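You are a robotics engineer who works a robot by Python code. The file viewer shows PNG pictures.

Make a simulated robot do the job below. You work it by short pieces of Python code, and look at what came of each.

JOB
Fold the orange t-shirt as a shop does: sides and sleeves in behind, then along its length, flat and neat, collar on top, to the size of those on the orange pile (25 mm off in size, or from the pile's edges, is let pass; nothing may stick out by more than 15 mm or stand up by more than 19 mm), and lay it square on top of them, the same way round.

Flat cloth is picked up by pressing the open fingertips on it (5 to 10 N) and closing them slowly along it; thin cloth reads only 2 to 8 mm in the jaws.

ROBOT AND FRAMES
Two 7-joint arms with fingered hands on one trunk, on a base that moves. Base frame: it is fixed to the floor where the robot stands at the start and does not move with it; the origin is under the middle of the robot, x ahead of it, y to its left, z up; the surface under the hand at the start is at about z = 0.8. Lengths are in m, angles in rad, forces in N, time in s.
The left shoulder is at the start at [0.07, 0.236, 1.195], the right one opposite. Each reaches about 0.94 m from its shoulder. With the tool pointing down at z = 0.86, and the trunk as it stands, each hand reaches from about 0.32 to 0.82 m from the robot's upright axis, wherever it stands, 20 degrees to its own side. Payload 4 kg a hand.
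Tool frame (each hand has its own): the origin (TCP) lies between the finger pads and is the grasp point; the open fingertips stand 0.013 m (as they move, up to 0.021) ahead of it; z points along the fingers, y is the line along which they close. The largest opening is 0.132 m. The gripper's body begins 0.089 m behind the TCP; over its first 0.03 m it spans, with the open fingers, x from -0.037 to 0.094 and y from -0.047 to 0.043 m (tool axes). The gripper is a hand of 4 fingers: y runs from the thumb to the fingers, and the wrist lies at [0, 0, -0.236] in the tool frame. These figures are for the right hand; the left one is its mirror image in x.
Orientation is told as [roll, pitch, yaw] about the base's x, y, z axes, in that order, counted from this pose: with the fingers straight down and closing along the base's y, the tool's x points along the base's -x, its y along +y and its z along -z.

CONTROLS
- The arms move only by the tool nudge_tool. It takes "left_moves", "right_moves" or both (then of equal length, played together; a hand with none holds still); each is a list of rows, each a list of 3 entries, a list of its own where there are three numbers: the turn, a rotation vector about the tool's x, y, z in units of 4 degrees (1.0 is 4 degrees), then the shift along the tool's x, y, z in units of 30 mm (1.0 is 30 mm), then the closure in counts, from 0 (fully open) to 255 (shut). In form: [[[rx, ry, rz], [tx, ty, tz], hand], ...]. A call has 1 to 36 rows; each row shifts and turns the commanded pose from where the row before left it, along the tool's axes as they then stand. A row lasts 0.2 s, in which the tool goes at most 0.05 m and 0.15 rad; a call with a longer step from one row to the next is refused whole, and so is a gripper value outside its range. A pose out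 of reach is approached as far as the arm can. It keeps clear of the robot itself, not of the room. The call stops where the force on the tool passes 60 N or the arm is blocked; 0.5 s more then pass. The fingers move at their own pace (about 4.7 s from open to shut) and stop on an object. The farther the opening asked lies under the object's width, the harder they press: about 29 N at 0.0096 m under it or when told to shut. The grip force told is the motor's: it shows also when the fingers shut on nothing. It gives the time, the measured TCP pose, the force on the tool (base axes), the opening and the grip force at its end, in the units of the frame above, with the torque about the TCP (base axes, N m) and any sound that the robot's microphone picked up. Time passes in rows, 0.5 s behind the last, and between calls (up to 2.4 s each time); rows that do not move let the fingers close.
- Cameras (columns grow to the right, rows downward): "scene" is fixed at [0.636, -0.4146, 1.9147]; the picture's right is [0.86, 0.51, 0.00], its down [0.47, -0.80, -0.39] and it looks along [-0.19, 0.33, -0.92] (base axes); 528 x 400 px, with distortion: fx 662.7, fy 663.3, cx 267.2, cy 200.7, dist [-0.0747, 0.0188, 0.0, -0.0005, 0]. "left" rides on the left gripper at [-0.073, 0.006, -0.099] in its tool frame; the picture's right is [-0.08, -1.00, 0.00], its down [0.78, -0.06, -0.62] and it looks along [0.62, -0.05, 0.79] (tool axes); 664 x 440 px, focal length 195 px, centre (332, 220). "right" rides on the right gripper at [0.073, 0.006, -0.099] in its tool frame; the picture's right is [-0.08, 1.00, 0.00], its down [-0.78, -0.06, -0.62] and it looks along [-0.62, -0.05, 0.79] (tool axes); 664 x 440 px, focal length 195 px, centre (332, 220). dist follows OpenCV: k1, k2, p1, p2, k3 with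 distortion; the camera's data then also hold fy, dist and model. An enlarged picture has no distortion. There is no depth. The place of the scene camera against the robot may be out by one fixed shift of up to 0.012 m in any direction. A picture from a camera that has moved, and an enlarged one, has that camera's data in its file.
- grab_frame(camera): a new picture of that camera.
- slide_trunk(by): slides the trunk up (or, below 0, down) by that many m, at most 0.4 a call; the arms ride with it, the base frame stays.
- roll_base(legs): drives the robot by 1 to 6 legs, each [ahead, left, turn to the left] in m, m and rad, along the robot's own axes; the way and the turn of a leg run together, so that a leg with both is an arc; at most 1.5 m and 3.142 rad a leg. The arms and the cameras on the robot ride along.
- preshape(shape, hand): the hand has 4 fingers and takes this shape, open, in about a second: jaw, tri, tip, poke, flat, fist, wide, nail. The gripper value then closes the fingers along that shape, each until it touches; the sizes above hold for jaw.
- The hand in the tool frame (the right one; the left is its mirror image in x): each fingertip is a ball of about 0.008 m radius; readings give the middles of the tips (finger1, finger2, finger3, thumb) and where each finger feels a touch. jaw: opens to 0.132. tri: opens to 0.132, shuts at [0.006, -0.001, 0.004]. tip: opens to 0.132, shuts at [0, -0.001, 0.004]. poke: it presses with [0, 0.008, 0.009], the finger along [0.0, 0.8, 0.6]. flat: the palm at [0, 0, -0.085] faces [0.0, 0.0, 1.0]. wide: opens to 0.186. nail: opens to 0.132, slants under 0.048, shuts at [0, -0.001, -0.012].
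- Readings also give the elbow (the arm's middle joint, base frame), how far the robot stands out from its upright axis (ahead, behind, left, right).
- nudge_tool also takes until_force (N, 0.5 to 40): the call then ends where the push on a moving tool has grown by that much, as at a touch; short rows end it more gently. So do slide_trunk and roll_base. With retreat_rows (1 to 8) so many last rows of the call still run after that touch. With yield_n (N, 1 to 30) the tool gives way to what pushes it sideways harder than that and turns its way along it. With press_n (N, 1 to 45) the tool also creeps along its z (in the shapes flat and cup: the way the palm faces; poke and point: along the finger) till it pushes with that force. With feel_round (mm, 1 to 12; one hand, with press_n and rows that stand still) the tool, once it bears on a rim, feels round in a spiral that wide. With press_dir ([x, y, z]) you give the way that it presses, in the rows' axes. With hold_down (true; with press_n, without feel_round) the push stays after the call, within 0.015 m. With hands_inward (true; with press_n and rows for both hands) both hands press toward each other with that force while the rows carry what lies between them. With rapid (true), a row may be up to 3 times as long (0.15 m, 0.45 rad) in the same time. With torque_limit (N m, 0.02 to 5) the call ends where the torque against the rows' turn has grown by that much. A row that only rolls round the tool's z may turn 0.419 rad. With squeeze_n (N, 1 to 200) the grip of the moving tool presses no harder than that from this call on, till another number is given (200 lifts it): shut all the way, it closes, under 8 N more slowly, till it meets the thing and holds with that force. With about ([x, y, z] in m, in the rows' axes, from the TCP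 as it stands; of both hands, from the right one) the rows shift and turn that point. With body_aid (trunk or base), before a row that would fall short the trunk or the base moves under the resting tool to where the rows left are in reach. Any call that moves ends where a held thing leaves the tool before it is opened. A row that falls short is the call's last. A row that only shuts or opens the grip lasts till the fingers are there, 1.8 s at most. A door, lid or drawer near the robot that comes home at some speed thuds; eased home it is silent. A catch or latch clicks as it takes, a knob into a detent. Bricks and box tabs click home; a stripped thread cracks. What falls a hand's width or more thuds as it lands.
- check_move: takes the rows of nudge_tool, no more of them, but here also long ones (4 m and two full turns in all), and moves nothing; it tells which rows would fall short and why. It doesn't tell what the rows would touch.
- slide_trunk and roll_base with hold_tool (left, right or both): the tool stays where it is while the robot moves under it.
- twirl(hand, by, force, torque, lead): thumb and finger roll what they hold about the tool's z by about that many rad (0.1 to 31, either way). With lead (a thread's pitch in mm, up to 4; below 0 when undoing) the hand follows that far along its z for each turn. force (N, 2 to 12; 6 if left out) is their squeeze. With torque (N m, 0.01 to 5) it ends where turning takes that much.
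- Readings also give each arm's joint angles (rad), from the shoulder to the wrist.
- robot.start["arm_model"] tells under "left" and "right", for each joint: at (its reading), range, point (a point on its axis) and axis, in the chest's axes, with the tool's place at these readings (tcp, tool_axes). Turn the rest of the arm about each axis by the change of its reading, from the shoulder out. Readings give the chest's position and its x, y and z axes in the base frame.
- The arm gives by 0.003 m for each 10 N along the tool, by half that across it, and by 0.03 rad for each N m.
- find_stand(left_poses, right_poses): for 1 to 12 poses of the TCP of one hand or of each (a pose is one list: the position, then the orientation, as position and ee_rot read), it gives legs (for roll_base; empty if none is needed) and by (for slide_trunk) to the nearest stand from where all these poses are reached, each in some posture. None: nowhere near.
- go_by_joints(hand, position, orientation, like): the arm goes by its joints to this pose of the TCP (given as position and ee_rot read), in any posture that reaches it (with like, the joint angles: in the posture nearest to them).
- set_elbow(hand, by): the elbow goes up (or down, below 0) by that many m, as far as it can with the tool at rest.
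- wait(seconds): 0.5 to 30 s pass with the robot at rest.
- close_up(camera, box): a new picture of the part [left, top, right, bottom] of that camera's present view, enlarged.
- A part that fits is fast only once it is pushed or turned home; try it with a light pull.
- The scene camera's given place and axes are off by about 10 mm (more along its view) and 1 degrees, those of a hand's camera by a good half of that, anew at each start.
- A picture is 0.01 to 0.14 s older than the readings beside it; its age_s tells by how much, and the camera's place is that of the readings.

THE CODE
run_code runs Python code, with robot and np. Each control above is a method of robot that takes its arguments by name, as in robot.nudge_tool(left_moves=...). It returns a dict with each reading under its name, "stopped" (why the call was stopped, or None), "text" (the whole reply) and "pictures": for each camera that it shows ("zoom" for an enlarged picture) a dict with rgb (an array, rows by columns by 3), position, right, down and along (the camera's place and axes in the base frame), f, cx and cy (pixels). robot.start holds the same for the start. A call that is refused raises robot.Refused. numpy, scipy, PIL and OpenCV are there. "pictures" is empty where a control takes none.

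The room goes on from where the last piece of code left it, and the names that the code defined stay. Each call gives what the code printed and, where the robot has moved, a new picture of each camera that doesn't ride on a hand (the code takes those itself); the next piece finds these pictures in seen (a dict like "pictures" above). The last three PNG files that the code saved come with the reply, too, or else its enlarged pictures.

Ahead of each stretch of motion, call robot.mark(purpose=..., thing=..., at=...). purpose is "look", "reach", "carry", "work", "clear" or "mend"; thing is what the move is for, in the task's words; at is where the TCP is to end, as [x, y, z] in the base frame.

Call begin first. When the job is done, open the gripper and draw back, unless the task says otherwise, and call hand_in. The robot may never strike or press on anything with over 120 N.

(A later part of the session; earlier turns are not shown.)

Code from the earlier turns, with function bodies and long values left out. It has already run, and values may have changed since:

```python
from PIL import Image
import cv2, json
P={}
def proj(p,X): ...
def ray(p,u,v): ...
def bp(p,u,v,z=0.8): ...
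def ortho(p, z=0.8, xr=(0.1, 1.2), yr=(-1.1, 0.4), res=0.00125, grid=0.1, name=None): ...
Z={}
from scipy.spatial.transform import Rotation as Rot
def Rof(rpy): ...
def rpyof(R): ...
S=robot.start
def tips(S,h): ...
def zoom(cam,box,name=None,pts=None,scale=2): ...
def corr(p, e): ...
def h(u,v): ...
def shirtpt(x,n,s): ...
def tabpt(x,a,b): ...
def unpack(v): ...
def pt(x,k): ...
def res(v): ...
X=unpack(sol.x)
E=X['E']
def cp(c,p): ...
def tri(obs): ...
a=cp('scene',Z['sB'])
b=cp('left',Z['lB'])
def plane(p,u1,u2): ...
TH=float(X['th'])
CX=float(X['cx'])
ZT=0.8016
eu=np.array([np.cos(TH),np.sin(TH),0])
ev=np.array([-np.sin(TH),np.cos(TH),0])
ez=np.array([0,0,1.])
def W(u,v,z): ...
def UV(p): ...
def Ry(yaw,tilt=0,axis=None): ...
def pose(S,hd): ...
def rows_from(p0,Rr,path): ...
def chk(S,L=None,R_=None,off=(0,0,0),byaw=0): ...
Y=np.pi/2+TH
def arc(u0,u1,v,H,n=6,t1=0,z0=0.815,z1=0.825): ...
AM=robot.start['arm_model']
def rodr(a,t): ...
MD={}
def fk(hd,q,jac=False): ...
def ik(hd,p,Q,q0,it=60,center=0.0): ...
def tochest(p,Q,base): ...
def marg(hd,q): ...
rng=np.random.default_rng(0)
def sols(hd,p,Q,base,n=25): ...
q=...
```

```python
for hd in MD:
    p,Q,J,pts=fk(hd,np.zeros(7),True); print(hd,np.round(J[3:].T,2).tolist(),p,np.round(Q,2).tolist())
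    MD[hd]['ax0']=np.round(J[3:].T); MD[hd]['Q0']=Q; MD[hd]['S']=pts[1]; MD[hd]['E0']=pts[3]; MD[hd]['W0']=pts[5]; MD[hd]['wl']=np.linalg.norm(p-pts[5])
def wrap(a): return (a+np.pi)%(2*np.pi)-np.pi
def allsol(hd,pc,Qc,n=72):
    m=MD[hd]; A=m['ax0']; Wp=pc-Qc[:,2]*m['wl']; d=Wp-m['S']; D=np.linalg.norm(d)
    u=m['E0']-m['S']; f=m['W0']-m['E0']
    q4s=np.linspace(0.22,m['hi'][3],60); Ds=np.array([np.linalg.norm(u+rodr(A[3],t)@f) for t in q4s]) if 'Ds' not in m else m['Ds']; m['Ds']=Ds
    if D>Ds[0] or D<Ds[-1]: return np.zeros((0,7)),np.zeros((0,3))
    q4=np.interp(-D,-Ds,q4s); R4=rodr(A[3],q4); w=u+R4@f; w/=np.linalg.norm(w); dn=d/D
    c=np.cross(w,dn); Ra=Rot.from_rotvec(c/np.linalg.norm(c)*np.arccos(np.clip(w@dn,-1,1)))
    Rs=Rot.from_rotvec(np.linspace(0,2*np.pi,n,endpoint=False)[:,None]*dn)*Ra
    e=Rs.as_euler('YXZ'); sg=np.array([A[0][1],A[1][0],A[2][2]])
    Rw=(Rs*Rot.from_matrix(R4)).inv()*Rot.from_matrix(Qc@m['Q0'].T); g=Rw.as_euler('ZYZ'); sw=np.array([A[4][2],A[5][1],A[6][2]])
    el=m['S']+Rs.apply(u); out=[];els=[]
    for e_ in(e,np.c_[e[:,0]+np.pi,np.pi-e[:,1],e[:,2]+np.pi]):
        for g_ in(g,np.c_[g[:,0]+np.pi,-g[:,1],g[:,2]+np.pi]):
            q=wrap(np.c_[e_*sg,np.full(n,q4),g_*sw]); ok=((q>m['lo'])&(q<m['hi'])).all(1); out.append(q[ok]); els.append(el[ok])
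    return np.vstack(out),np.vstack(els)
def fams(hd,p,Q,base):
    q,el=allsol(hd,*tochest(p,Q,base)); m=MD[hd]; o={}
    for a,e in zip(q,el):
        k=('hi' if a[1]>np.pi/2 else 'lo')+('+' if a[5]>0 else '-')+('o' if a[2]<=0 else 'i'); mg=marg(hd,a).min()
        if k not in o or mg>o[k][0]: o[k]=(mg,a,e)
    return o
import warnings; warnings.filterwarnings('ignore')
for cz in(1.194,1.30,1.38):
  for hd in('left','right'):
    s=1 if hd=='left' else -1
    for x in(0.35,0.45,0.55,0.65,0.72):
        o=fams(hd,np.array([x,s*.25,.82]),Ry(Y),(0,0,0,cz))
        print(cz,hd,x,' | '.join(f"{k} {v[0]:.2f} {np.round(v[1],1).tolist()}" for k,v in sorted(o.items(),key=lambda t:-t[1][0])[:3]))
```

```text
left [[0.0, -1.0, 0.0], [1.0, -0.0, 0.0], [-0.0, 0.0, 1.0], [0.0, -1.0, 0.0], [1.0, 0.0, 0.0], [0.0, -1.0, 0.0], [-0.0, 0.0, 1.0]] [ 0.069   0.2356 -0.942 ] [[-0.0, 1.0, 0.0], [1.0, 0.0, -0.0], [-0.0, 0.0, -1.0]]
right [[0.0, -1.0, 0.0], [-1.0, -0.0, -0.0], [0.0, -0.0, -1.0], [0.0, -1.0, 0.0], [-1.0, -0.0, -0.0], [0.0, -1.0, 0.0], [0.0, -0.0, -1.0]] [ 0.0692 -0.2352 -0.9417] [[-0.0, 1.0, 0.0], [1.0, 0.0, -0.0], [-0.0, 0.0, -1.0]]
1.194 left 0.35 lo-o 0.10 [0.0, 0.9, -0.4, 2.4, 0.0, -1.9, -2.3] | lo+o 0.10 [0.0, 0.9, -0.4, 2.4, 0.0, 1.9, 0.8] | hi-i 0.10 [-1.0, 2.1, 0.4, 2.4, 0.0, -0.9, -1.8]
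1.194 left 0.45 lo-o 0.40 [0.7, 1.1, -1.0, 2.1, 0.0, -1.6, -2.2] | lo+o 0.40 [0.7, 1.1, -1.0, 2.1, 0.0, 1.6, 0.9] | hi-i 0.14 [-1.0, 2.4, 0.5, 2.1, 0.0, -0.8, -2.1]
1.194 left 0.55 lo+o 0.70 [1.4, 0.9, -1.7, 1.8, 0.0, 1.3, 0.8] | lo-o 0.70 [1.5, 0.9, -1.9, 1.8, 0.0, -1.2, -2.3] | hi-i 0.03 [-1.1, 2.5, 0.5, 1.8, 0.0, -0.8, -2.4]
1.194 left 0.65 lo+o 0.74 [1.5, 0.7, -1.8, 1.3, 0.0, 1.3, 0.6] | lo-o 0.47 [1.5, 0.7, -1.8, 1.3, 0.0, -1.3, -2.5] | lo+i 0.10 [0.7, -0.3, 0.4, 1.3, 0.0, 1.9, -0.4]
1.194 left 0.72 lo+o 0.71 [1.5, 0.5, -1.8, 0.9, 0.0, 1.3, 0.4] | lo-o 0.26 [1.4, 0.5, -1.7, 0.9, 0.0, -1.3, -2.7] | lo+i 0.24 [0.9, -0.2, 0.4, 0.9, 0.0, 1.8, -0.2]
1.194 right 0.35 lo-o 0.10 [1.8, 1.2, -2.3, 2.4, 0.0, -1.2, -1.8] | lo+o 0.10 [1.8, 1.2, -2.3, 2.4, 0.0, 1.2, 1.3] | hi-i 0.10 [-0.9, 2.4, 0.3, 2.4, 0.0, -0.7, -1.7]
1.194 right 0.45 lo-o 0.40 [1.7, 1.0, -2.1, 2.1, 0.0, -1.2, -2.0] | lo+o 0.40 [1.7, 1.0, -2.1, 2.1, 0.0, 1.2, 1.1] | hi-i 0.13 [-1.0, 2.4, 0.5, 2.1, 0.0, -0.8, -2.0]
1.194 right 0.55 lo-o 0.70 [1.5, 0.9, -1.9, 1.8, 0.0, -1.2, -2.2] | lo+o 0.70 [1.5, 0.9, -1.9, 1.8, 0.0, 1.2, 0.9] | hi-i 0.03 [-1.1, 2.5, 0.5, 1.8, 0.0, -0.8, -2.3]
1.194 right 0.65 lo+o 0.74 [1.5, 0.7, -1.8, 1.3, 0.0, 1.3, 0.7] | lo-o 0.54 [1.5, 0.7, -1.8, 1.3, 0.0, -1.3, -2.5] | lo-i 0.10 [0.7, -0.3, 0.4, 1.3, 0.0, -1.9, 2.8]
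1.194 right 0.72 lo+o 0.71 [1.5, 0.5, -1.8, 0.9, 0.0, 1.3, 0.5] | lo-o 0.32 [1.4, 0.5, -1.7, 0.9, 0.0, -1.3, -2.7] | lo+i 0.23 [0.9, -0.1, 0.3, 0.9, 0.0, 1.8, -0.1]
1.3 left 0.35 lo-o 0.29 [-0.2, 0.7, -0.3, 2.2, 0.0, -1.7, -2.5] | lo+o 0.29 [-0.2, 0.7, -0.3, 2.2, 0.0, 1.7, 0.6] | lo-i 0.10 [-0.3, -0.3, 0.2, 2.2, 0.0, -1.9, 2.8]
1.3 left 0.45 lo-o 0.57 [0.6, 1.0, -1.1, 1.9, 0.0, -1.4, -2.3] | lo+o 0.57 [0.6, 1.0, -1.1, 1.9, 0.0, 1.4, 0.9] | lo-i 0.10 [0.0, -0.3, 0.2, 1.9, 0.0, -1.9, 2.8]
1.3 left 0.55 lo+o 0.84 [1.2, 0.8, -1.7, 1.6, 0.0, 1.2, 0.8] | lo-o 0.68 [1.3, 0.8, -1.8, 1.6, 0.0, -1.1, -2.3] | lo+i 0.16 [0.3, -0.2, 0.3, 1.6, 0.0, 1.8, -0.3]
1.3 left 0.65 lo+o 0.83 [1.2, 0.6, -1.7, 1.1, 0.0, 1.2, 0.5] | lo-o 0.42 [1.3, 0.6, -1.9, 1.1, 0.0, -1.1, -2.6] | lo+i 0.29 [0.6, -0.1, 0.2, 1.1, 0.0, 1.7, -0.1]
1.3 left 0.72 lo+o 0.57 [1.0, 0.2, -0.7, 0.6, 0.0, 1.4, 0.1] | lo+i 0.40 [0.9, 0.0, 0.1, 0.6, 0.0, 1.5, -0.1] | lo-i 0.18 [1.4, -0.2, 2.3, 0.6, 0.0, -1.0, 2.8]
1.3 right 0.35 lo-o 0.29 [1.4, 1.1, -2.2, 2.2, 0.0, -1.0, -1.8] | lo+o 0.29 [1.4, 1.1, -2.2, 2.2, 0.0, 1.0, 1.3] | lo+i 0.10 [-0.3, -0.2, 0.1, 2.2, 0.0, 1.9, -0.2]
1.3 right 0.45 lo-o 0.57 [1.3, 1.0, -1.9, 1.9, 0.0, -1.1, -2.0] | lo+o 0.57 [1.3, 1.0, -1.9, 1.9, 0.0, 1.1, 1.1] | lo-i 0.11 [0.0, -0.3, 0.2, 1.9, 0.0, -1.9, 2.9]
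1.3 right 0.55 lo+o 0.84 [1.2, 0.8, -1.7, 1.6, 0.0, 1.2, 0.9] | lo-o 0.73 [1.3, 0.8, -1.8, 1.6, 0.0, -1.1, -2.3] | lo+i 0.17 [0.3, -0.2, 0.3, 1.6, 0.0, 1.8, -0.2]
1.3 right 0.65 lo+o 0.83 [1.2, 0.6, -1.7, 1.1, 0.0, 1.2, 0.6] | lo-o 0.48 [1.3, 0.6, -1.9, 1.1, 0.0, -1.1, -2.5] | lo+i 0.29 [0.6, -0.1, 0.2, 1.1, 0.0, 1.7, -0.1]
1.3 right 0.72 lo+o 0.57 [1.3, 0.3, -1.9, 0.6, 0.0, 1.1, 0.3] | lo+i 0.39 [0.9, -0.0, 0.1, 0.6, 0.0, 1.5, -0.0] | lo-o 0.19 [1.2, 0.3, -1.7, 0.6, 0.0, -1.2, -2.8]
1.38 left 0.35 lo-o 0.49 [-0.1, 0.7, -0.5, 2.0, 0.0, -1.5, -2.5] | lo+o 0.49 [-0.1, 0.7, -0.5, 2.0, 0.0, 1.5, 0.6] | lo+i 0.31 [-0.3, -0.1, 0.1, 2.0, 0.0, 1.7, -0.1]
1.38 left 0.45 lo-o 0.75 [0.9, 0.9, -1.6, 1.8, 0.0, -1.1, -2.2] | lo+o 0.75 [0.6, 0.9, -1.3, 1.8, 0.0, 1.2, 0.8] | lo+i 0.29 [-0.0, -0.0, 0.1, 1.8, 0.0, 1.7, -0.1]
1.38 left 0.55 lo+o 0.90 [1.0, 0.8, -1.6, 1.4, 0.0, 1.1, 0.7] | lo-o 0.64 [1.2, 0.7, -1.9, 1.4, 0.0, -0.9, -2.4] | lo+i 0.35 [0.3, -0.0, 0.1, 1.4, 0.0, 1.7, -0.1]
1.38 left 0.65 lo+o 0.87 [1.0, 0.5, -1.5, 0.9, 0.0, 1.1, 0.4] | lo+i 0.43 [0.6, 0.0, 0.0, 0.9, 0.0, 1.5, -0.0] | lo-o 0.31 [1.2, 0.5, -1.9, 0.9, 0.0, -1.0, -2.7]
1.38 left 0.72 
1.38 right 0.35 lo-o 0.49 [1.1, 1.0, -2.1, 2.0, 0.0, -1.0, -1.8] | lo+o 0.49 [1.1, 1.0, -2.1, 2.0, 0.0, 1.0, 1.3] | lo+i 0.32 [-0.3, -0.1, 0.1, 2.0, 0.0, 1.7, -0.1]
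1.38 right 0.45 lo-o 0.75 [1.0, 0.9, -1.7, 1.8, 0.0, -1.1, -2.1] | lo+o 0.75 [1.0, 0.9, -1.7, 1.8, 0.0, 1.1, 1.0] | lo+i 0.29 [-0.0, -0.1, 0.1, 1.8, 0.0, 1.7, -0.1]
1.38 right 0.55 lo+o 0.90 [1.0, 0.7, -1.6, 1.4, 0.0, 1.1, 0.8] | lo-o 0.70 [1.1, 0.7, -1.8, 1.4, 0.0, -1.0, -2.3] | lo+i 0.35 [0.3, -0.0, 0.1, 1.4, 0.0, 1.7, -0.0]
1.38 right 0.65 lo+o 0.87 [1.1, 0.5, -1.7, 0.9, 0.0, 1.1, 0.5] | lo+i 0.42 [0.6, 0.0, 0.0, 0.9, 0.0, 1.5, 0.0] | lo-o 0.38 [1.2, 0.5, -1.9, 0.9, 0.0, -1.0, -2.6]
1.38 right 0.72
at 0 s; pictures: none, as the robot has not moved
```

```python
def fkb(hd,q):
    m=MD[hd]; n=len(q); R=np.tile(np.eye(3),(n,1,1)); t=np.zeros((n,3)); pts=[];axs=[]
    for i in range(7):
        a=m['ax'][i]; pts.append(R@m['pt'][i]+t); axs.append(R@a)
        K=np.array([[0,-a[2],a[1]],[a[2],0,-a[0]],[-a[1],a[0],0]]); th=(q[:,i]-m['at'][i])[:,None,None]
        Ri=np.eye(3)+np.sin(th)*K+(1-np.cos(th))*(K@K)
        t=t+np.einsum('nij,nj->ni',R,m['pt'][i]-Ri@m['pt'][i]); R=R@Ri
    p=R@m['tcp']+t; pts=np.stack(pts,1); axs=np.stack(axs,1)
    J=np.concatenate([np.cross(axs,p[:,None]-pts),0.3*axs],2).transpose(0,2,1)
    return p,R@m['R'],J,pts
def ikb(hd,p,Q,q,it=40):
    m=MD[hd]; q=q.copy()
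    for k in range(it):
        a,A,J,pts=fkb(hd,q); e=np.c_[p-a,0.3*Rot.from_matrix(Q@A.transpose(0,2,1)).as_rotvec()]
        dq=np.einsum('nji,nj->ni',J,np.linalg.solve(J@J.transpose(0,2,1)+1e-4*np.eye(6),e[...,None])[...,0])
        dq*=np.minimum(1,0.4/np.maximum(1e-9,np.abs(dq).max(1)))[:,None]; q=np.clip(q+dq,m['lo'],m['hi'])
    a,A,J,pts=fkb(hd,q); e=np.c_[p-a,0.3*Rot.from_matrix(Q@A.transpose(0,2,1)).as_rotvec()]
    return q,np.linalg.norm(e,axis=1),pts
def fams(hd,p,Q,base,n=300):
    m=MD[hd]; pc,Qc=tochest(p,Q,base)
    q,e,pts=ikb(hd,pc,Qc,m['lo']+(m['hi']-m['lo'])*rng.uniform(.05,.95,(n,7))); o={}
    for a,pp in zip(q[e<1e-3],pts[e<1e-3]):
        k=('H' if a[1]>np.pi/2 else 'L')+('+' if a[4]>0.5 else '-' if a[4]<-0.5 else '0')+('d' if a[5]<-0.9 else 'u' if a[5]>0.9 else 'm'); mg=marg(hd,a).min()
        if k not in o or mg>o[k][0]: o[k]=(mg,a,pp[3])
    return o
for cz in(1.194,1.30,1.38):
  for hd in('left',):
    s=1 if hd=='left' else -1
    for x in(0.32,0.38,0.45,0.55,0.65,0.72,0.76):
        o=fams(hd,np.array([x,s*.25,.82]),Ry(Y),(0,0,0,cz))
        print(cz,hd,x,' | '.join(f"{k} {v[0]:.2f} {np.round(v[1],1).tolist()}" for k,v in sorted(o.items(),key=lambda t:-t[1][0])[:3]))
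```

```text
1.194 left 0.32 L-m 0.04 [1.5, 1.1, -1.8, 2.5, -1.4, -0.2, -0.2] | H-m 0.03 [-1.1, 2.3, 0.7, 2.5, -1.0, -0.2, -0.2]
1.194 left 0.38 L-m 0.22 [1.8, 0.9, -2.1, 2.3, -1.2, -0.1, -0.3] | H-m 0.15 [-1.0, 2.4, 0.6, 2.3, -0.9, -0.0, -0.3]
1.194 left 0.45 L-m 0.33 [1.9, 0.8, -2.2, 2.1, -1.1, 0.0, -0.4] | H-m 0.09 [-1.1, 2.5, 0.6, 2.1, -0.9, 0.1, -0.4]
1.194 left 0.55 L-m 0.35 [1.8, 0.7, -2.2, 1.7, -1.1, 0.2, -0.6]
1.194 left 0.65 L-m 0.35 [1.7, 0.4, -2.2, 1.2, -1.1, 0.4, -0.8] | L+m 0.10 [1.8, -0.3, 2.4, 1.2, 0.9, 0.5, 0.6] | L0d 0.01 [0.7, 0.1, -0.1, 1.3, 0.2, -2.0, 3.0]
1.194 left 0.72 L-d 0.36 [1.1, 0.1, 0.1, 0.5, -1.1, -1.6, -2.2] | L+d 0.34 [1.1, -0.1, -0.1, 0.5, 1.1, -1.7, 2.1] | L0d 0.20 [0.9, 0.0, 0.1, 0.8, -0.5, -1.8, -2.8]
1.194 left 0.76 L0d 0.27 [1.2, -0.0, 0.0, 0.3, 0.4, -1.5, 2.7]
1.3 left 0.32 L-m 0.26 [1.3, 1.0, -1.9, 2.3, -1.2, -0.5, -0.4] | L+d 0.07 [-0.3, 0.3, -0.2, 2.3, 0.6, -1.9, 2.9] | L0d 0.04 [-0.4, 0.1, -0.1, 2.3, 0.3, -1.9, 3.0]
1.3 left 0.38 L-m 0.41 [1.5, 0.9, -2.1, 2.1, -1.1, -0.3, -0.5] | L-d 0.02 [-0.1, -0.3, 0.4, 2.1, -0.7, -2.0, -3.0] | L+d 0.02 [-0.1, 0.3, -0.3, 2.1, 0.7, -2.0, 2.8]
1.3 left 0.45 L-m 0.43 [1.6, 0.8, -2.1, 1.9, -1.0, -0.2, -0.6] | L0d 0.05 [0.0, 0.1, -0.1, 1.9, 0.3, -2.0, 2.9] | L+d 0.03 [0.0, 0.2, -0.2, 1.9, 0.5, -2.0, 2.8]
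1.3 left 0.55 L-m 0.44 [1.6, 0.6, -2.1, 1.5, -1.0, 0.0, -0.7] | L0d 0.12 [0.3, 0.1, -0.1, 1.6, 0.3, -1.9, 2.9] | L+d 0.10 [0.3, 0.1, -0.2, 1.6, 0.5, -1.9, 2.8]
1.3 left 0.65 L-m 0.41 [1.5, 0.4, -2.1, 0.9, -1.1, 0.3, -0.9] | L+d 0.31 [0.7, -0.0, -0.2, 0.9, 1.2, -1.7, 2.1] | L-d 0.30 [0.7, 0.0, 0.2, 0.9, -1.0, -1.7, -2.3]
1.3 left 0.72 L-d 0.36 [1.0, 0.1, -0.1, 0.4, -0.6, -1.4, -2.6] | L+d 0.35 [1.0, -0.0, 0.1, 0.5, 0.5, -1.4, 2.6] | L0d 0.28 [0.9, -0.0, 0.0, 0.5, 0.4, -1.5, 2.7]
1.3 left 0.76 
1.38 left 0.32 L-m 0.47 [1.1, 0.9, -1.9, 2.0, -1.0, -0.6, -0.6] | L+d 0.28 [-0.3, 0.2, -0.3, 2.1, 0.9, -1.7, 2.6] | L0d 0.16 [-0.4, 0.1, -0.1, 2.1, 0.4, -1.7, 2.8]
1.38 left 0.38 L-m 0.52 [1.3, 0.8, -2.0, 1.9, -0.9, -0.4, -0.6] | L+d 0.27 [-0.2, 0.1, -0.2, 1.9, 0.6, -1.7, 2.7] | L0d 0.22 [-0.2, 0.1, -0.1, 1.9, 0.5, -1.7, 2.8]
1.38 left 0.45 L-m 0.52 [1.3, 0.7, -2.0, 1.7, -0.9, -0.3, -0.7] | L+d 0.27 [-0.0, 0.1, -0.1, 1.7, 0.5, -1.7, 2.7] | L-d 0.25 [0.0, -0.1, 0.3, 1.7, -0.8, -1.8, -2.7]
1.38 left 0.55 L-m 0.50 [1.3, 0.6, -2.0, 1.3, -1.0, -0.0, -0.8] | L+d 0.34 [0.4, 0.0, -0.2, 1.3, 1.0, -1.7, 2.3] | L-d 0.33 [0.3, -0.0, 0.2, 1.4, -0.7, -1.7, -2.7]
1.38 left 0.65 L-d 0.56 [0.7, 0.2, -0.1, 0.7, -0.9, -1.3, -2.3] | L-m 0.47 [1.3, 0.2, -2.1, 0.6, -1.0, 0.3, -1.1] | L0d 0.36 [0.6, -0.0, 0.0, 0.8, 0.5, -1.5, 2.6]
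1.38 left 0.72 
1.38 left 0.76
at 0 s; pictures: none, as the robot has not moved
```

```python
QN=np.array([1.5,0.7,-2.05,1.7,-1.05,0.0,-0.6])
def best(hd,poses,bases,ns=7,it=25,q7=None):
    # best joint margin in the elbow-out family for each base x pose
    m=MD[hd]; PP=[];QQ=[];q0=[]
    for b in bases:
        for p,Q in poses:
            pc,Qc=tochest(p,Q,b)
            for s in np.linspace(-1,1,ns):
                PP.append(pc);QQ.append(Qc); q=QN.copy(); q[0]+=0.6*s; q[2]-=0.35*s
                yw=rpyof(Qc)[2]; q[6]+=wrap(yw-np.pi/2)*(1 if hd=='left' else -1); q0.append(q)
    q,e,pts=ikb(hd,np.array(PP),np.array(QQ),np.clip(np.array(q0),m['lo'],m['hi']),it)
    mg=np.minimum(q-m['lo'],m['hi']-q); mg[:,3]=np.minimum(mg[:,3],q[:,3]-0.4); mg=mg.min(1); mg[e>1e-3]=-e[e>1e-3]*5
    mg=mg.reshape(len(bases),len(poses),ns); k=mg.argmax(2)
    return mg.max(2),np.take_along_axis(q.reshape(len(bases),len(poses),ns,7),k[...,None,None],2)[:,:,0]
def search(L,R_,bases,top=8):
    a,qa=best('left',L,bases); b,qb=best('right',R_,bases); s=np.minimum(a.min(1),b.min(1))
    for i in np.argsort(-s)[:top]: print(np.round(bases[i],2),round(s[i],2),np.round(a[i],2),np.round(b[i],2))
    i=np.argmax(s); return qa[i],qb[i]
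import itertools,time
t=time.time()
Ln=[(p,Q) for p,Q,g in arc(-.335,.055,.045,.13,n=3,t1=0.3)]; Rn=[(p,Q) for p,Q,g in arc(-.21,-.075,-.45,.05,n=3,t1=0.3)]
bases=list(itertools.product([-.12,-.08,-.04,0,.04],[-.2,-.3,-.4,-.45],[0],[1.2,1.27,1.34]))
print(search(Ln,Rn,bases))
Lf=[(p,Q) for p,Q,g in arc(.335,-.055,.045,.13,n=3,t1=-0.3)]; Rf=[(p,Q) for p,Q,g in arc(.21,.075,-.45,.05,n=3,t1=-0.3)]
bases=list(itertools.product([.12,.15,.18,.2],[-.15,-.2,-.3,-.35],[0],[1.13,1.2,1.27,1.34]))
print(search(Lf,Rf,bases)); print(time.time()-t)
```

```text
[ 0.04 -0.3   0.    1.34] 0.18 [0.18 0.21 0.21] [0.35 0.37 0.38]
[ 0.04 -0.2   0.    1.34] 0.12 [0.12 0.31 0.25] [0.31 0.36 0.36]
[ 0.04 -0.4   0.    1.27] 0.01 [0.19 0.01 0.12] [0.32 0.43 0.41]
[ 0.04 -0.3   0.    1.27] -0.02 [-0.02  0.13  0.21] [0.18 0.35 0.37]
[ 0.   -0.2   0.    1.27] -0.07 [-0.07  0.27  0.08] [0.24 0.32 0.3 ]
[ 0.   -0.3   0.    1.27] -0.19 [ 0.06  0.17 -0.19] [0.28 0.36 0.36]
[ 0.04 -0.4   0.    1.2 ] -0.21 [ 0.05 -0.21  0.08] [0.2  0.38 0.36]
[ 0.  -0.3  0.   1.2] -0.24 [-0.24  0.12  0.03] [0.15 0.37 0.35]
(array([[ 0.8224,  1.521 , -1.8738,  2.333 , -0.6925, -0.6722, -1.1063],
       [ 1.8817,  1.1096, -2.25  ,  2.0834, -1.2537,  0.048 , -0.6865],
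       [ 1.382 ,  0.3044, -2.336 ,  0.6106, -1.2005,  0.6424, -1.2106]]), array([[ 1.3078,  0.5438, -2.1227,  2.1585, -1.0876, -0.5544, -0.0031],
       [ 1.5394,  0.5392, -2.1059,  2.0246, -1.0933, -0.104 , -0.1114],
       [ 1.4615,  0.4   , -2.1302,  1.5537, -1.0817,  0.1903, -0.3934]]))
[ 0.2  -0.3   0.    1.27] 0.06 [0.14 0.27 0.06] [0.41 0.4  0.31]
[ 0.2  -0.35  0.    1.27] 0.06 [0.06 0.26 0.14] [0.4  0.41 0.36]
[ 0.18 -0.2   0.    1.27] 0.01 [0.01 0.36 0.03] [0.4  0.42 0.33]
[ 0.2  -0.35  0.    1.2 ] 0.0 [0.19 0.18 0.  ] [0.38 0.41 0.24]
[ 0.2  -0.15  0.    1.27] 0.0 [0.21 0.35 0.  ] [0.39 0.37 0.29]
[ 0.2  -0.2   0.    1.34] -0.02 [-0.02  0.39  0.18] [0.48 0.48 0.43]
[ 0.18 -0.15  0.    1.27] -0.02 [-0.02  0.35  0.04] [0.39 0.37 0.35]
[ 0.2  -0.2   0.    1.27] -0.02 [ 0.22  0.35 -0.02] [0.4  0.41 0.27]
(array([[ 1.5115,  0.2786, -2.4266,  0.5952, -0.9373,  0.6459, -1.04  ],
       [ 2.0069,  1.0733, -2.1731,  2.004 , -1.1973, -0.0153, -0.7137],
       [ 1.6928,  1.6312, -2.4161,  2.4529, -0.7567, -0.7021, -1.0995]]), array([[ 1.6007,  0.4116, -2.1042,  1.4999, -1.0528,  0.0661, -0.4446],
       [ 1.783 ,  0.5284, -2.1642,  1.9902, -1.0335, -0.1656, -0.143 ],
       [ 1.5983,  0.5439, -2.1649,  2.2037, -1.082 , -0.6064,  0.0357]]))
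0.6169419288635254
at 0 s; pictures: none, as the robot has not moved
```

```python
_=zoom('left',[190,0,300,135],'z1.png')
_=zoom('left',[290,180,400,253],'z2.png')
_=zoom('scene',[440,280,528,350],'z3.png')
```

```text
at 0 s; pictures: z1.png, z2.png, z3.png
```

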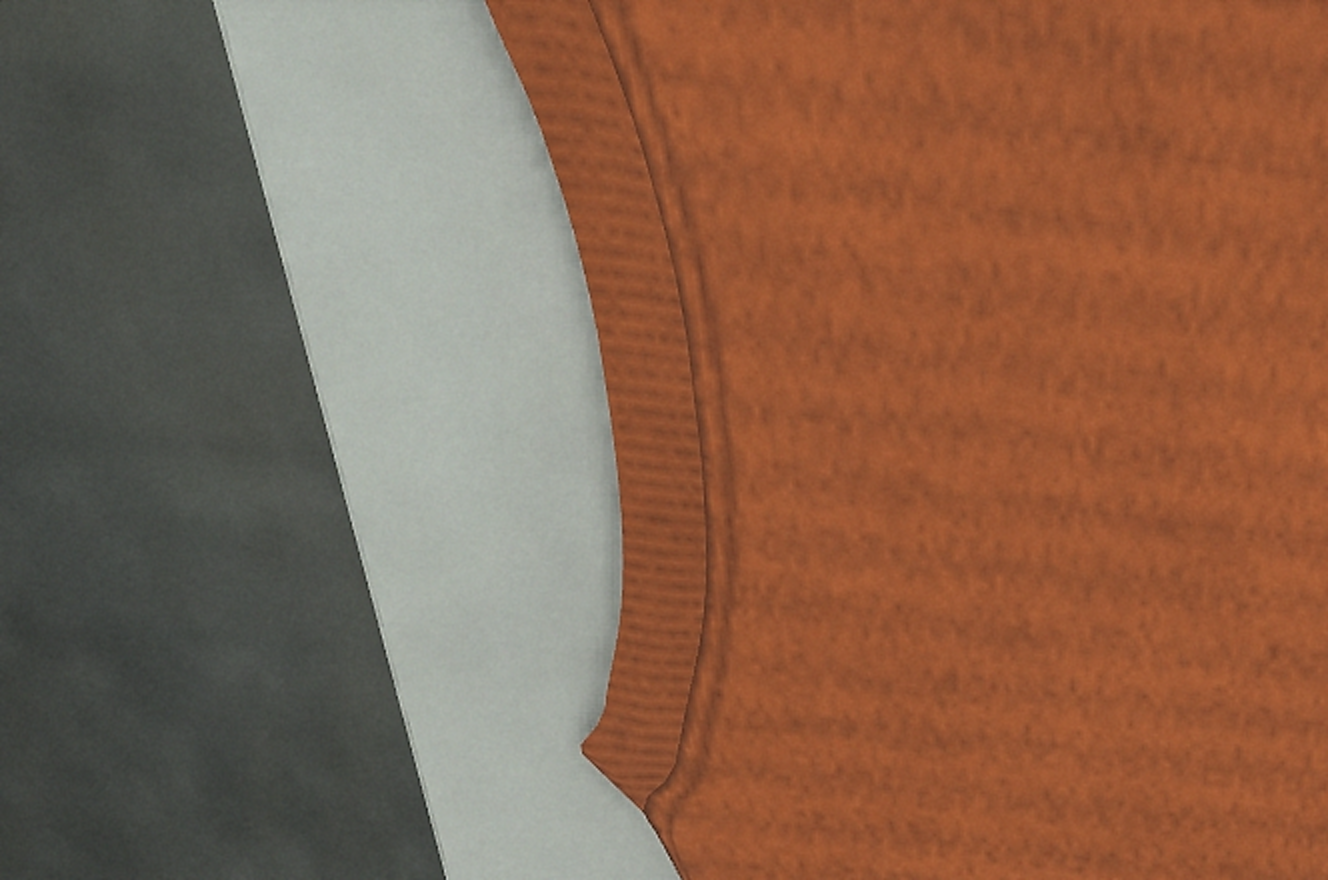

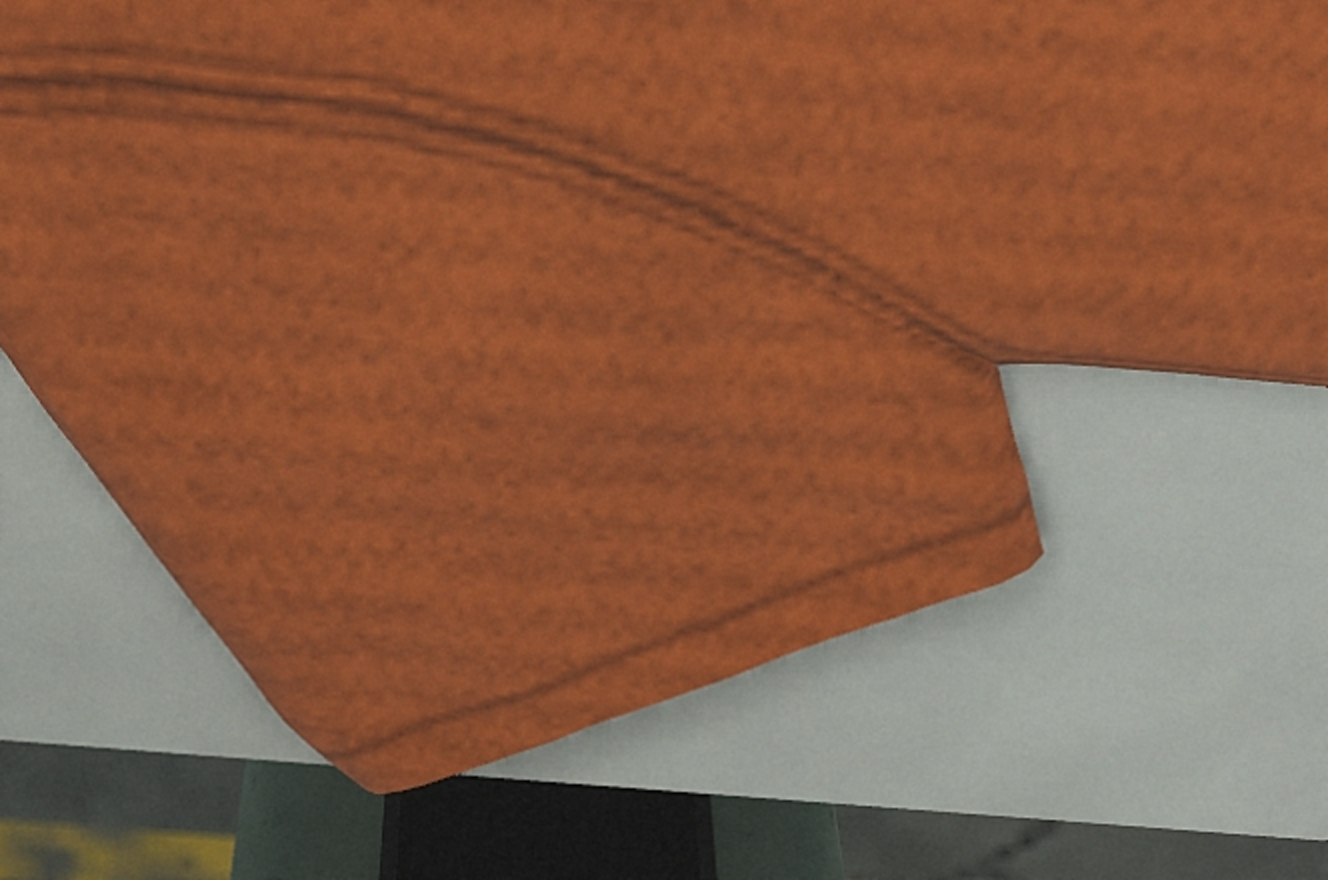

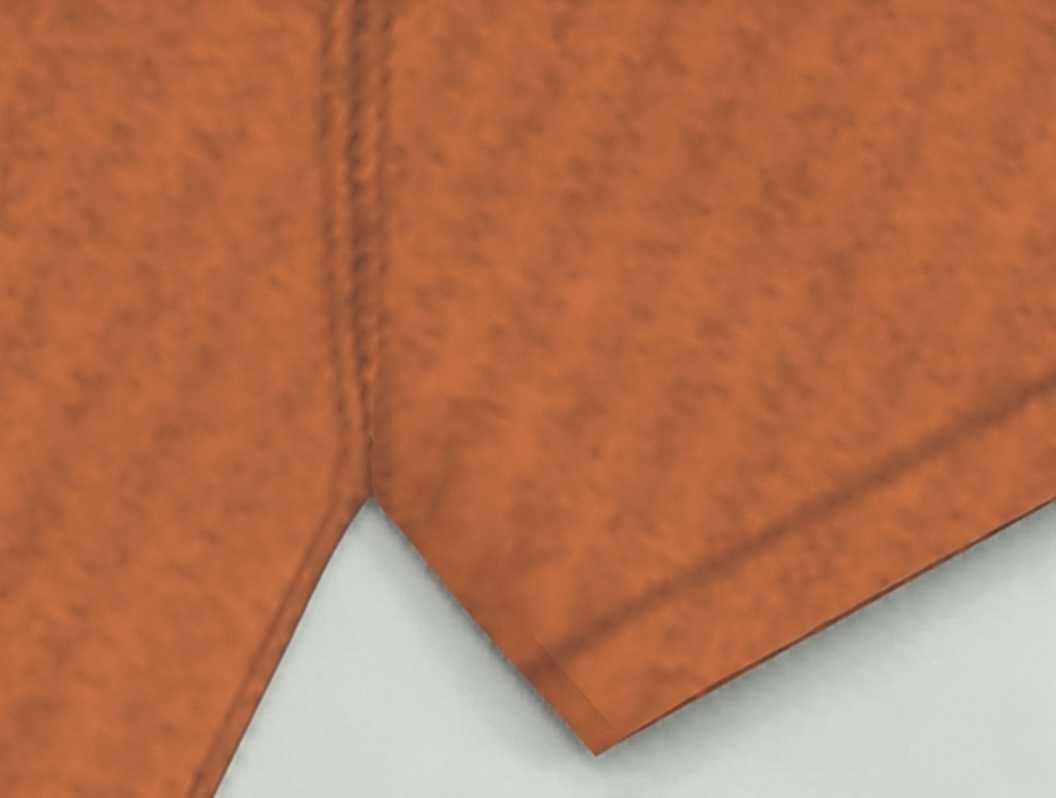

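```python
Ln=[(W(-.337,.045,.88),Ry(Y)),(W(-.337,.045,.815),Ry(Y))]+[(p,Q) for p,Q,g in arc(-.32,.035,.045,.13,n=4,t1=0.3)[1:]]+[(W(.06,.045,.88),Ry(Y,.2))]
Rn=[(W(-.217,-.457,.88),Ry(Y)),(W(-.217,-.457,.815),Ry(Y))]+[(p,Q) for p,Q,g in arc(-.2,-.085,-.457,.05,n=4,t1=0.3)[1:]]+[(W(-.06,-.457,.88),Ry(Y,.2))]
bases=list(itertools.product([-.04,-.02,0,.02,.04],[-.2,-.25,-.3,-.35],[0],[1.25,1.28,1.31,1.34,1.37]))
print(search(Ln,Rn,bases,top=14))
```

```text
[ 0.04 -0.35  0.    1.37] 0.16 [0.16 0.33 0.23 0.27 0.17 0.32] [0.3  0.39 0.41 0.4  0.41 0.4 ]
[ 0.04 -0.35  0.    1.34] 0.09 [0.09 0.25 0.14 0.25 0.25 0.27] [0.22 0.38 0.39 0.42 0.39 0.41]
[ 0.04 -0.3   0.    1.37] 0.08 [0.08 0.26 0.21 0.31 0.28 0.31] [0.24 0.41 0.4  0.41 0.41 0.39]
[ 0.02 -0.3   0.    1.37] 0.08 [0.11 0.29 0.26 0.32 0.08 0.3 ] [0.29 0.43 0.41 0.41 0.41 0.38]
[ 0.02 -0.25  0.    1.37] 0.06 [0.06 0.25 0.22 0.31 0.15 0.29] [0.26 0.43 0.39 0.4  0.37 0.4 ]
[ 0.02 -0.35  0.    1.34] 0.06 [0.12 0.27 0.17 0.26 0.06 0.26] [0.27 0.39 0.39 0.42 0.38 0.4 ]
[ 0.02 -0.35  0.    1.31] 0.05 [0.05 0.2  0.07 0.2  0.19 0.21] [0.21 0.35 0.42 0.4  0.4  0.38]
[ 0.02 -0.2   0.    1.37] 0.04 [0.04 0.23 0.19 0.31 0.18 0.31] [0.25 0.42 0.42 0.37 0.37 0.37]
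[ 0.02 -0.3   0.    1.34] 0.03 [0.03 0.2  0.21 0.26 0.21 0.25] [0.22 0.38 0.4  0.38 0.38 0.39]
[ 0.04 -0.25  0.    1.37] 0.03 [0.03 0.22 0.16 0.31 0.31 0.31] [0.21 0.39 0.39 0.4  0.38 0.4 ]
[ 0.04 -0.35  0.    1.31] 0.02 [0.02 0.17 0.04 0.19 0.24 0.24] [0.16 0.31 0.37 0.4  0.41 0.38]
[ 0.   -0.35  0.    1.28] 0.02 [0.02 0.16 0.04 0.17 0.03 0.16] [0.2  0.33 0.39 0.39 0.36 0.4 ]
[ 0.   -0.25  0.    1.34] 0.01 [0.01 0.19 0.21 0.27 0.06 0.24] [0.23 0.39 0.4  0.38 0.39 0.35]
[ 0.04 -0.2   0.    1.37] 0.01 [0.01 0.2  0.14 0.31 0.3  0.34] [0.21 0.38 0.42 0.37 0.38 0.37]
(array([[ 1.468 ,  1.7968, -2.3274,  2.3514, -0.8736, -0.5411, -1.2547],
       [ 0.7763,  1.5666, -1.904 ,  2.1849, -0.5312, -0.5501, -1.3007],
       [ 1.6982,  1.4776, -2.2034,  2.2241, -1.2345, -0.226 , -0.8976],
       [ 1.7538,  0.9061, -2.2961,  1.599 , -1.1534,  0.2178, -0.9456],
       [ 1.3184,  0.3657, -2.3662,  0.5685, -1.1325,  0.6546, -1.2632],
       [ 1.4795,  0.5244, -2.2374,  0.8572, -1.1499,  0.4568, -1.1994]]), array([[ 1.4363,  0.3524, -2.1509,  2.2169, -1.1181, -0.4646,  0.2505],
       [ 1.2289,  0.3928, -2.1185,  2.0396, -1.0773, -0.576 ,  0.0459],
       [ 1.4331,  0.3977, -2.125 ,  2.0093, -1.0554, -0.2596,  0.0091],
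       [ 1.4598,  0.3795, -2.0918,  1.7725, -1.0707, -0.008 , -0.1751],
       [ 1.3877,  0.2861, -2.1271,  1.4713, -1.0518,  0.1679, -0.3468],
       [ 1.5518,  0.3176, -2.1612,  1.6295, -1.0239,  0.1468, -0.2426]]))
at 0 s; pictures: none, as the robot has not moved
```

```python
def show(S,keys=('position','ee_rot','wrist_force','opening','grip_force','joint angles')):
    print('t',S['t'],'stopped',S['stopped'],'base',S.get('robot x, y, heading'),'chest',S.get('chest position'))
    for hd in('left','right'):
        print(' ',hd,'uv',UV(S[hd+'_position']),{k:S.get(hd+'_'+k) for k in keys})
    ex={k:v for k,v in S.items() if k not in robot.start and k not in('pictures','text')}
    if ex: print('  extra',ex)
PICS={}
def grab(c,key=None):
    p=robot.grab_frame(camera=c)['pictures'][c]
    if key: PICS[key]=(c,p)
    return cp(c,p)
def save(p,name,s=2): Image.fromarray(cv2.resize(p['rgb'],None,fx=s,fy=s,interpolation=cv2.INTER_CUBIC)).save(name)
robot.mark(purpose='reach',thing='near sleeve and hem of the orange t-shirt',at=[float(a) for a in W(-.337,.045,.85)])
S=robot.roll_base(legs=[[0.02,-0.33,0]]); show(S)
PA=grab('right','rA'); PB=grab('left','lA')
S=robot.slide_trunk(by=0.145); show(S)
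PC=grab('right','rB'); PD=grab('left','lB')
save(PA,'a.png'); save(PC,'b.png'); save(PD,'c.png')
```

```text
t 2.7 stopped None base [0.02, -0.3237, 0.002] chest [0.0244, -0.3236, 1.1941]
  left uv [-0.0433 -0.2717  1.0903] {'position': [0.5051, -0.2703, 1.0903], 'ee_rot': [0.005, 0.002, 0.0], 'wrist_force': [0.0, -0.1, -0.3], 'opening': 0.1319, 'grip_force': 0.1, 'joint angles': [2.386, 0.267, -1.998, 1.77, -1.239, 0.728, -1.686]}
  right uv [-0.0022 -0.6379  1.0613] {'position': [0.5356, -0.6376, 1.0613], 'ee_rot': [0.005, 0.01, -0.005], 'wrist_force': [0.0, 0.0, -0.2], 'opening': 0.1319, 'grip_force': 0.1, 'joint angles': [-0.649, 2.417, 0.77, 1.778, -1.34, 0.614, 0.857]}
t 5.0 stopped None base [0.02, -0.3236, 0.003] chest [0.0251, -0.3229, 1.3389]
  left uv [-0.0425 -0.2713  1.2346] {'position': [0.5059, -0.27, 1.2346], 'ee_rot': [0.005, 0.002, 0.0], 'wrist_force': [-0.1, 0.0, 0.0], 'opening': 0.1319, 'grip_force': 0.0, 'joint angles': [2.386, 0.265, -1.998, 1.77, -1.239, 0.728, -1.686]}
  right uv [-0.0016 -0.6374  1.2056] {'position': [0.5362, -0.6371, 1.2056], 'ee_rot': [0.003, 0.012, -0.005], 'wrist_force': [0.4, -0.1, 0.1], 'opening': 0.1319, 'grip_force': 0.1, 'joint angles': [-0.649, 2.416, 0.771, 1.78, -1.342, 0.613, 0.857]}
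at 5 s; pictures: scene, a.png, b.png, c.png
```

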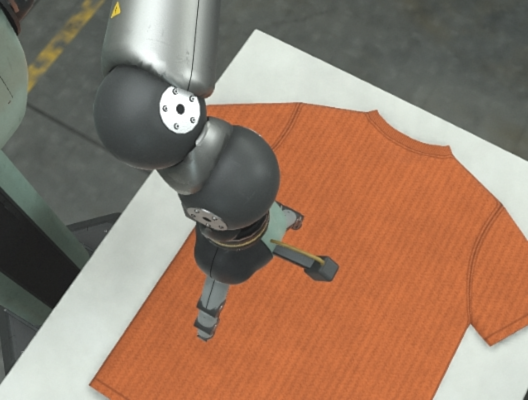

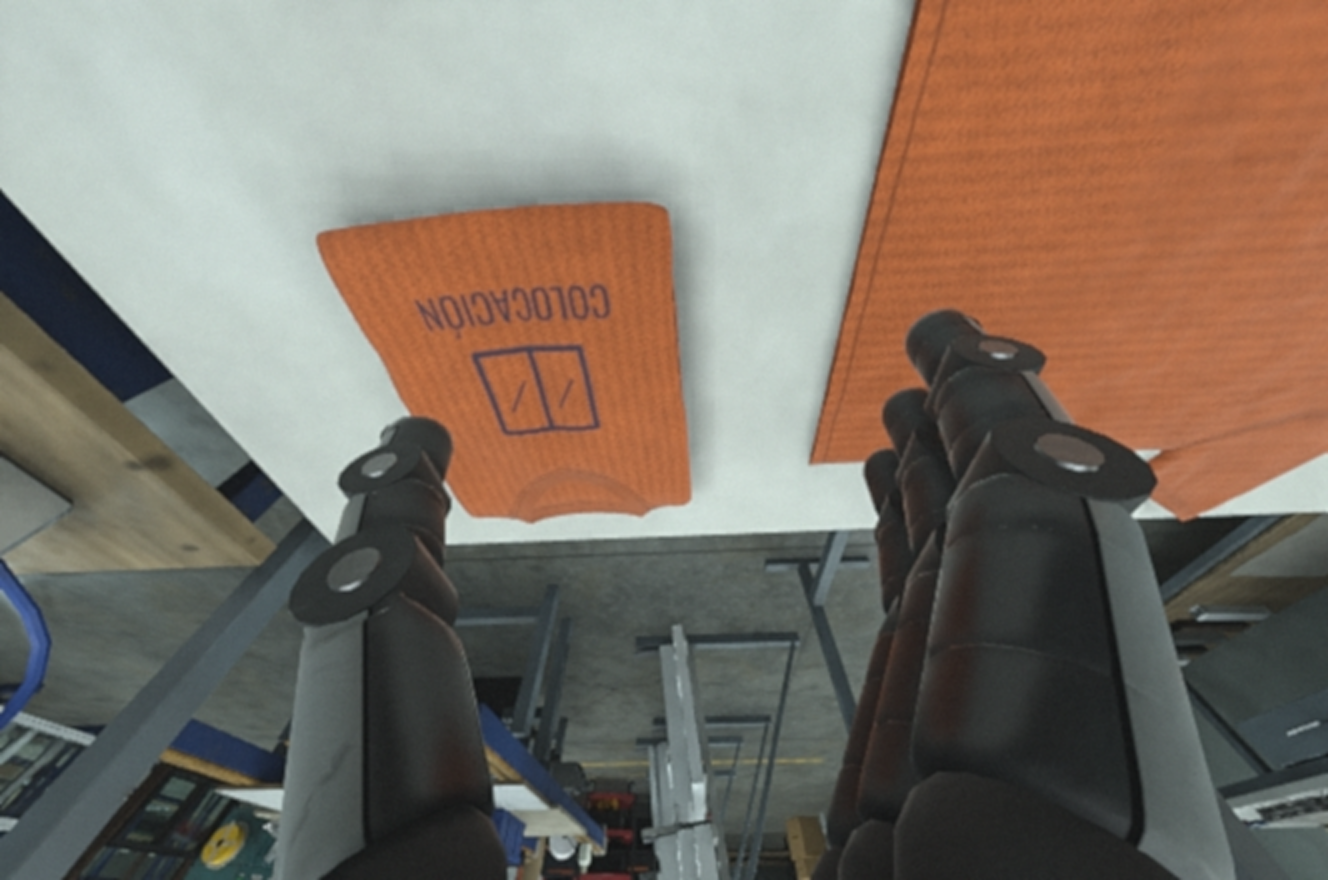

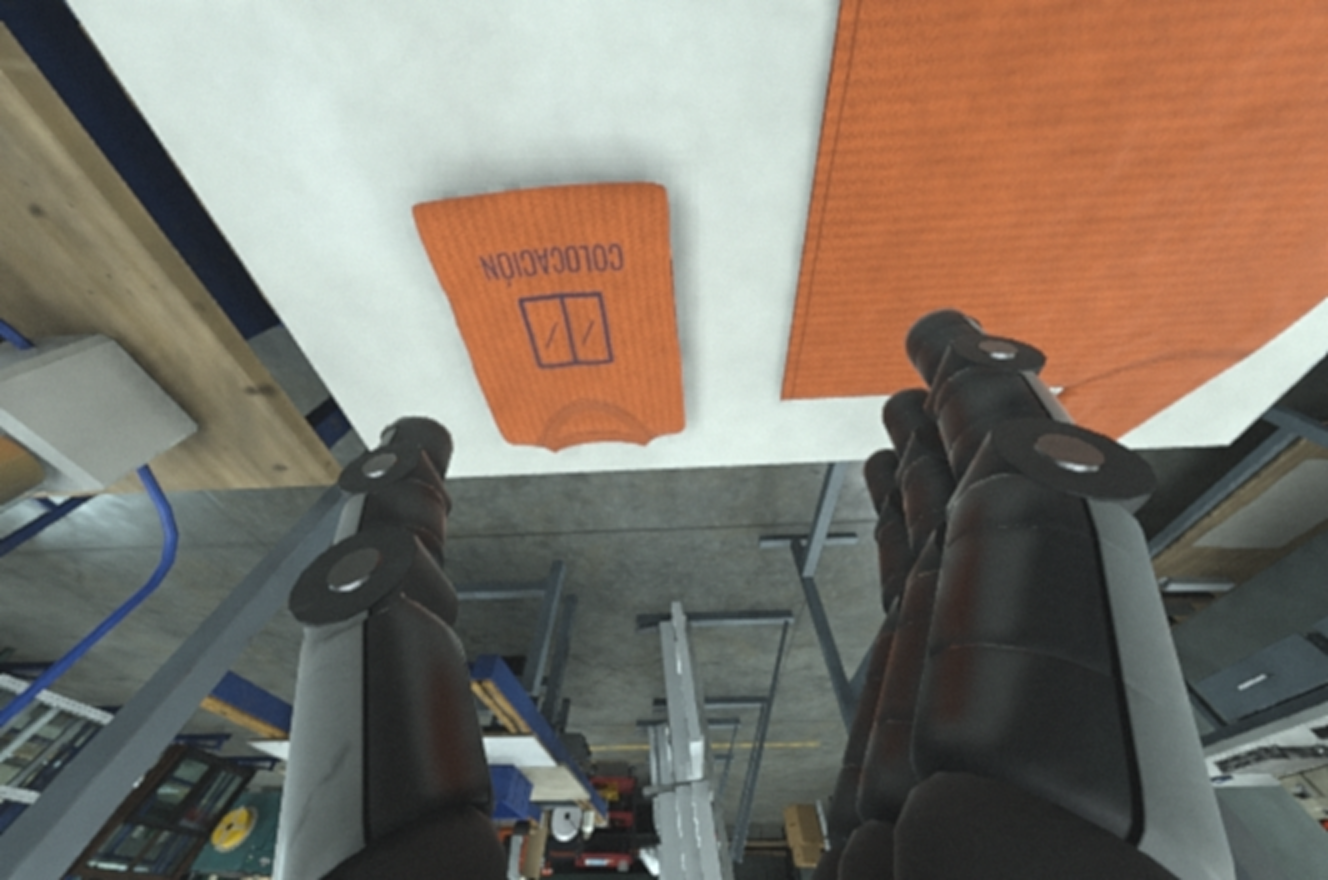

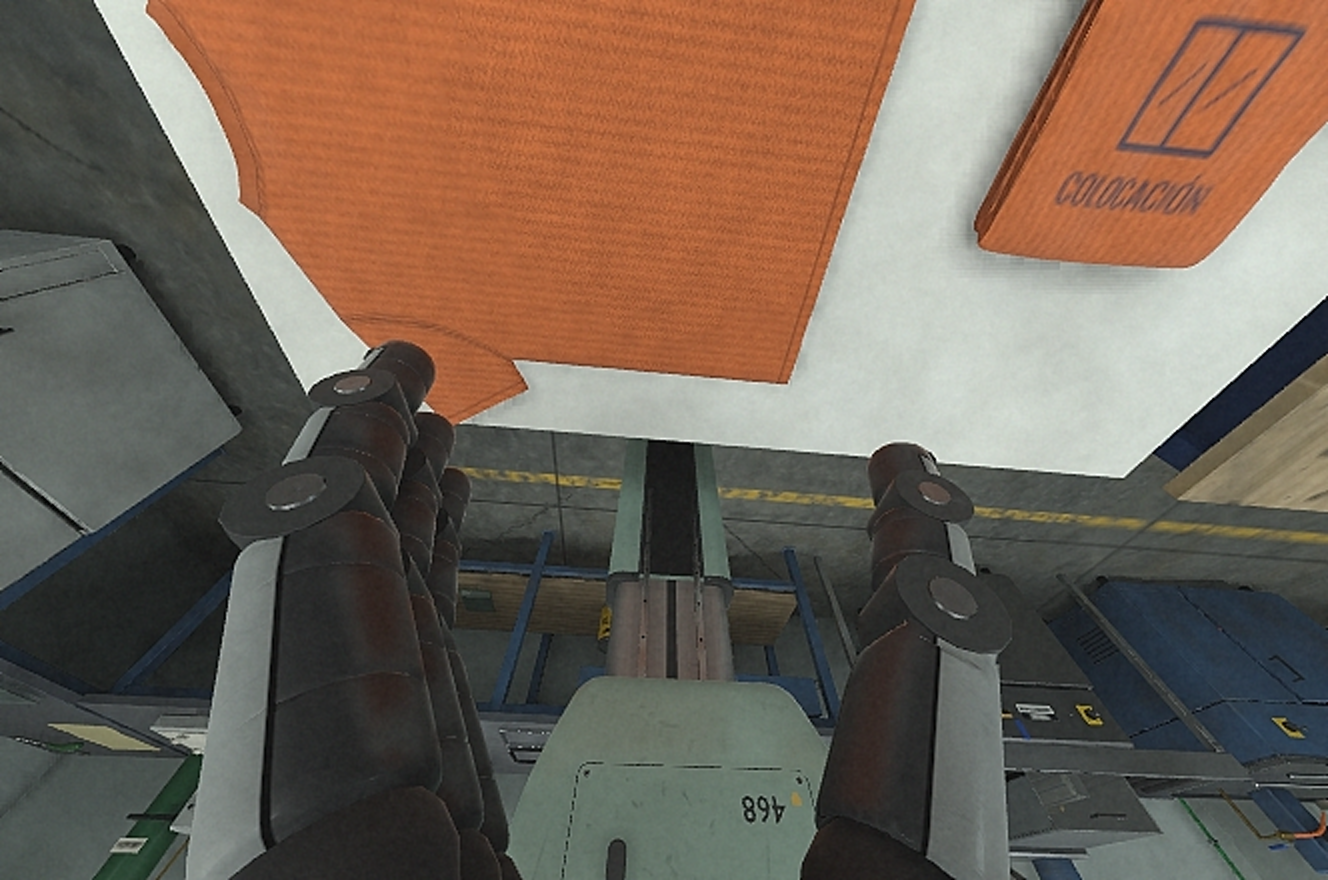

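```python
p0=cp('right',P['right'])
for n,a0,a,b,d in[('print nr',(154,395),(474,354),(520,299),(1213,157)),('print nl',(250,388),(582,347),(601,292),(1118,148)),('print fl',(305,459),(598,428),(612,361),(1200,21)),('print fr',(222,464),(505,434),(539,367),(1305,31))]:
    print(n,tri([(p0,h(*a0)),(PA,h(*a)),(PC,h(*b)),(PD,h(*d))]))
print('collar tip r',tri([(p0,h(307,543)),(PA,h(529,522)),(PC,h(555,452))]))
print('hem far',tri([(p0,h(549,489)),(PA,h(810,464)),(PC,h(781,400))]))
print('table near right',bp(PD,*h(1123,478),z=ZT), 'hem near',bp(PD,*h(789,384),z=ZT+.003))
Z['pileB']=robot.close_up(camera='right',box=[180,75,400,235])['pictures']['zoom']
ortho(cp('right',Z['pileB']),z=0.835,xr=(0.42,0.92),yr=(-1.0,-0.5),res=0.0005,grid=0.05,name='a.png')
ortho(PA,z=0.835,xr=(0.42,0.92),yr=(-1.0,-0.5),res=0.0005,grid=0.05,name='b.png')
_=zoom('left',[470,0,664,150],'c.png')
```

```text
print nr (array([ 0.6041, -0.8111,  0.8354]), [array([-0.5,  1.2]), array([-0.2, -0.4]), array([-0.2, -0.8]), array([-0.6, -0.6])])
print nl (array([ 0.6051, -0.7148,  0.8339]), [array([0.2, 1.1]), array([-0.2, -1.1]), array([ 0.1, -0.6]), array([ 0.8, -0.8])])
print fl (array([ 0.6922, -0.7165,  0.8364]), [array([1. , 0.7]), array([ 0.1, -0.9]), array([-0. , -0.6]), array([ 2.3, -0.8])])
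print fr (array([ 0.6928, -0.8136,  0.8349]), [array([1.1, 0.8]), array([ 0. , -0.7]), array([ 0. , -0.8]), array([ 2.4, -0.7])])
collar tip r (array([ 0.8528, -0.84  ,  0.8183]), [array([0.1, 0.3]), array([0.7, 0.1]), array([-0.7, -0.4])])
hem far (array([ 0.7912, -0.4828,  0.8063]), [array([0.3, 1. ]), array([-0.2, -0.2]), array([-0.2, -0.7])])
table near right [ 0.1477 -1.13    0.8016] hem near [ 0.298  -0.4702  0.8046]
at 5 s; pictures: a.png, b.png, c.png
```

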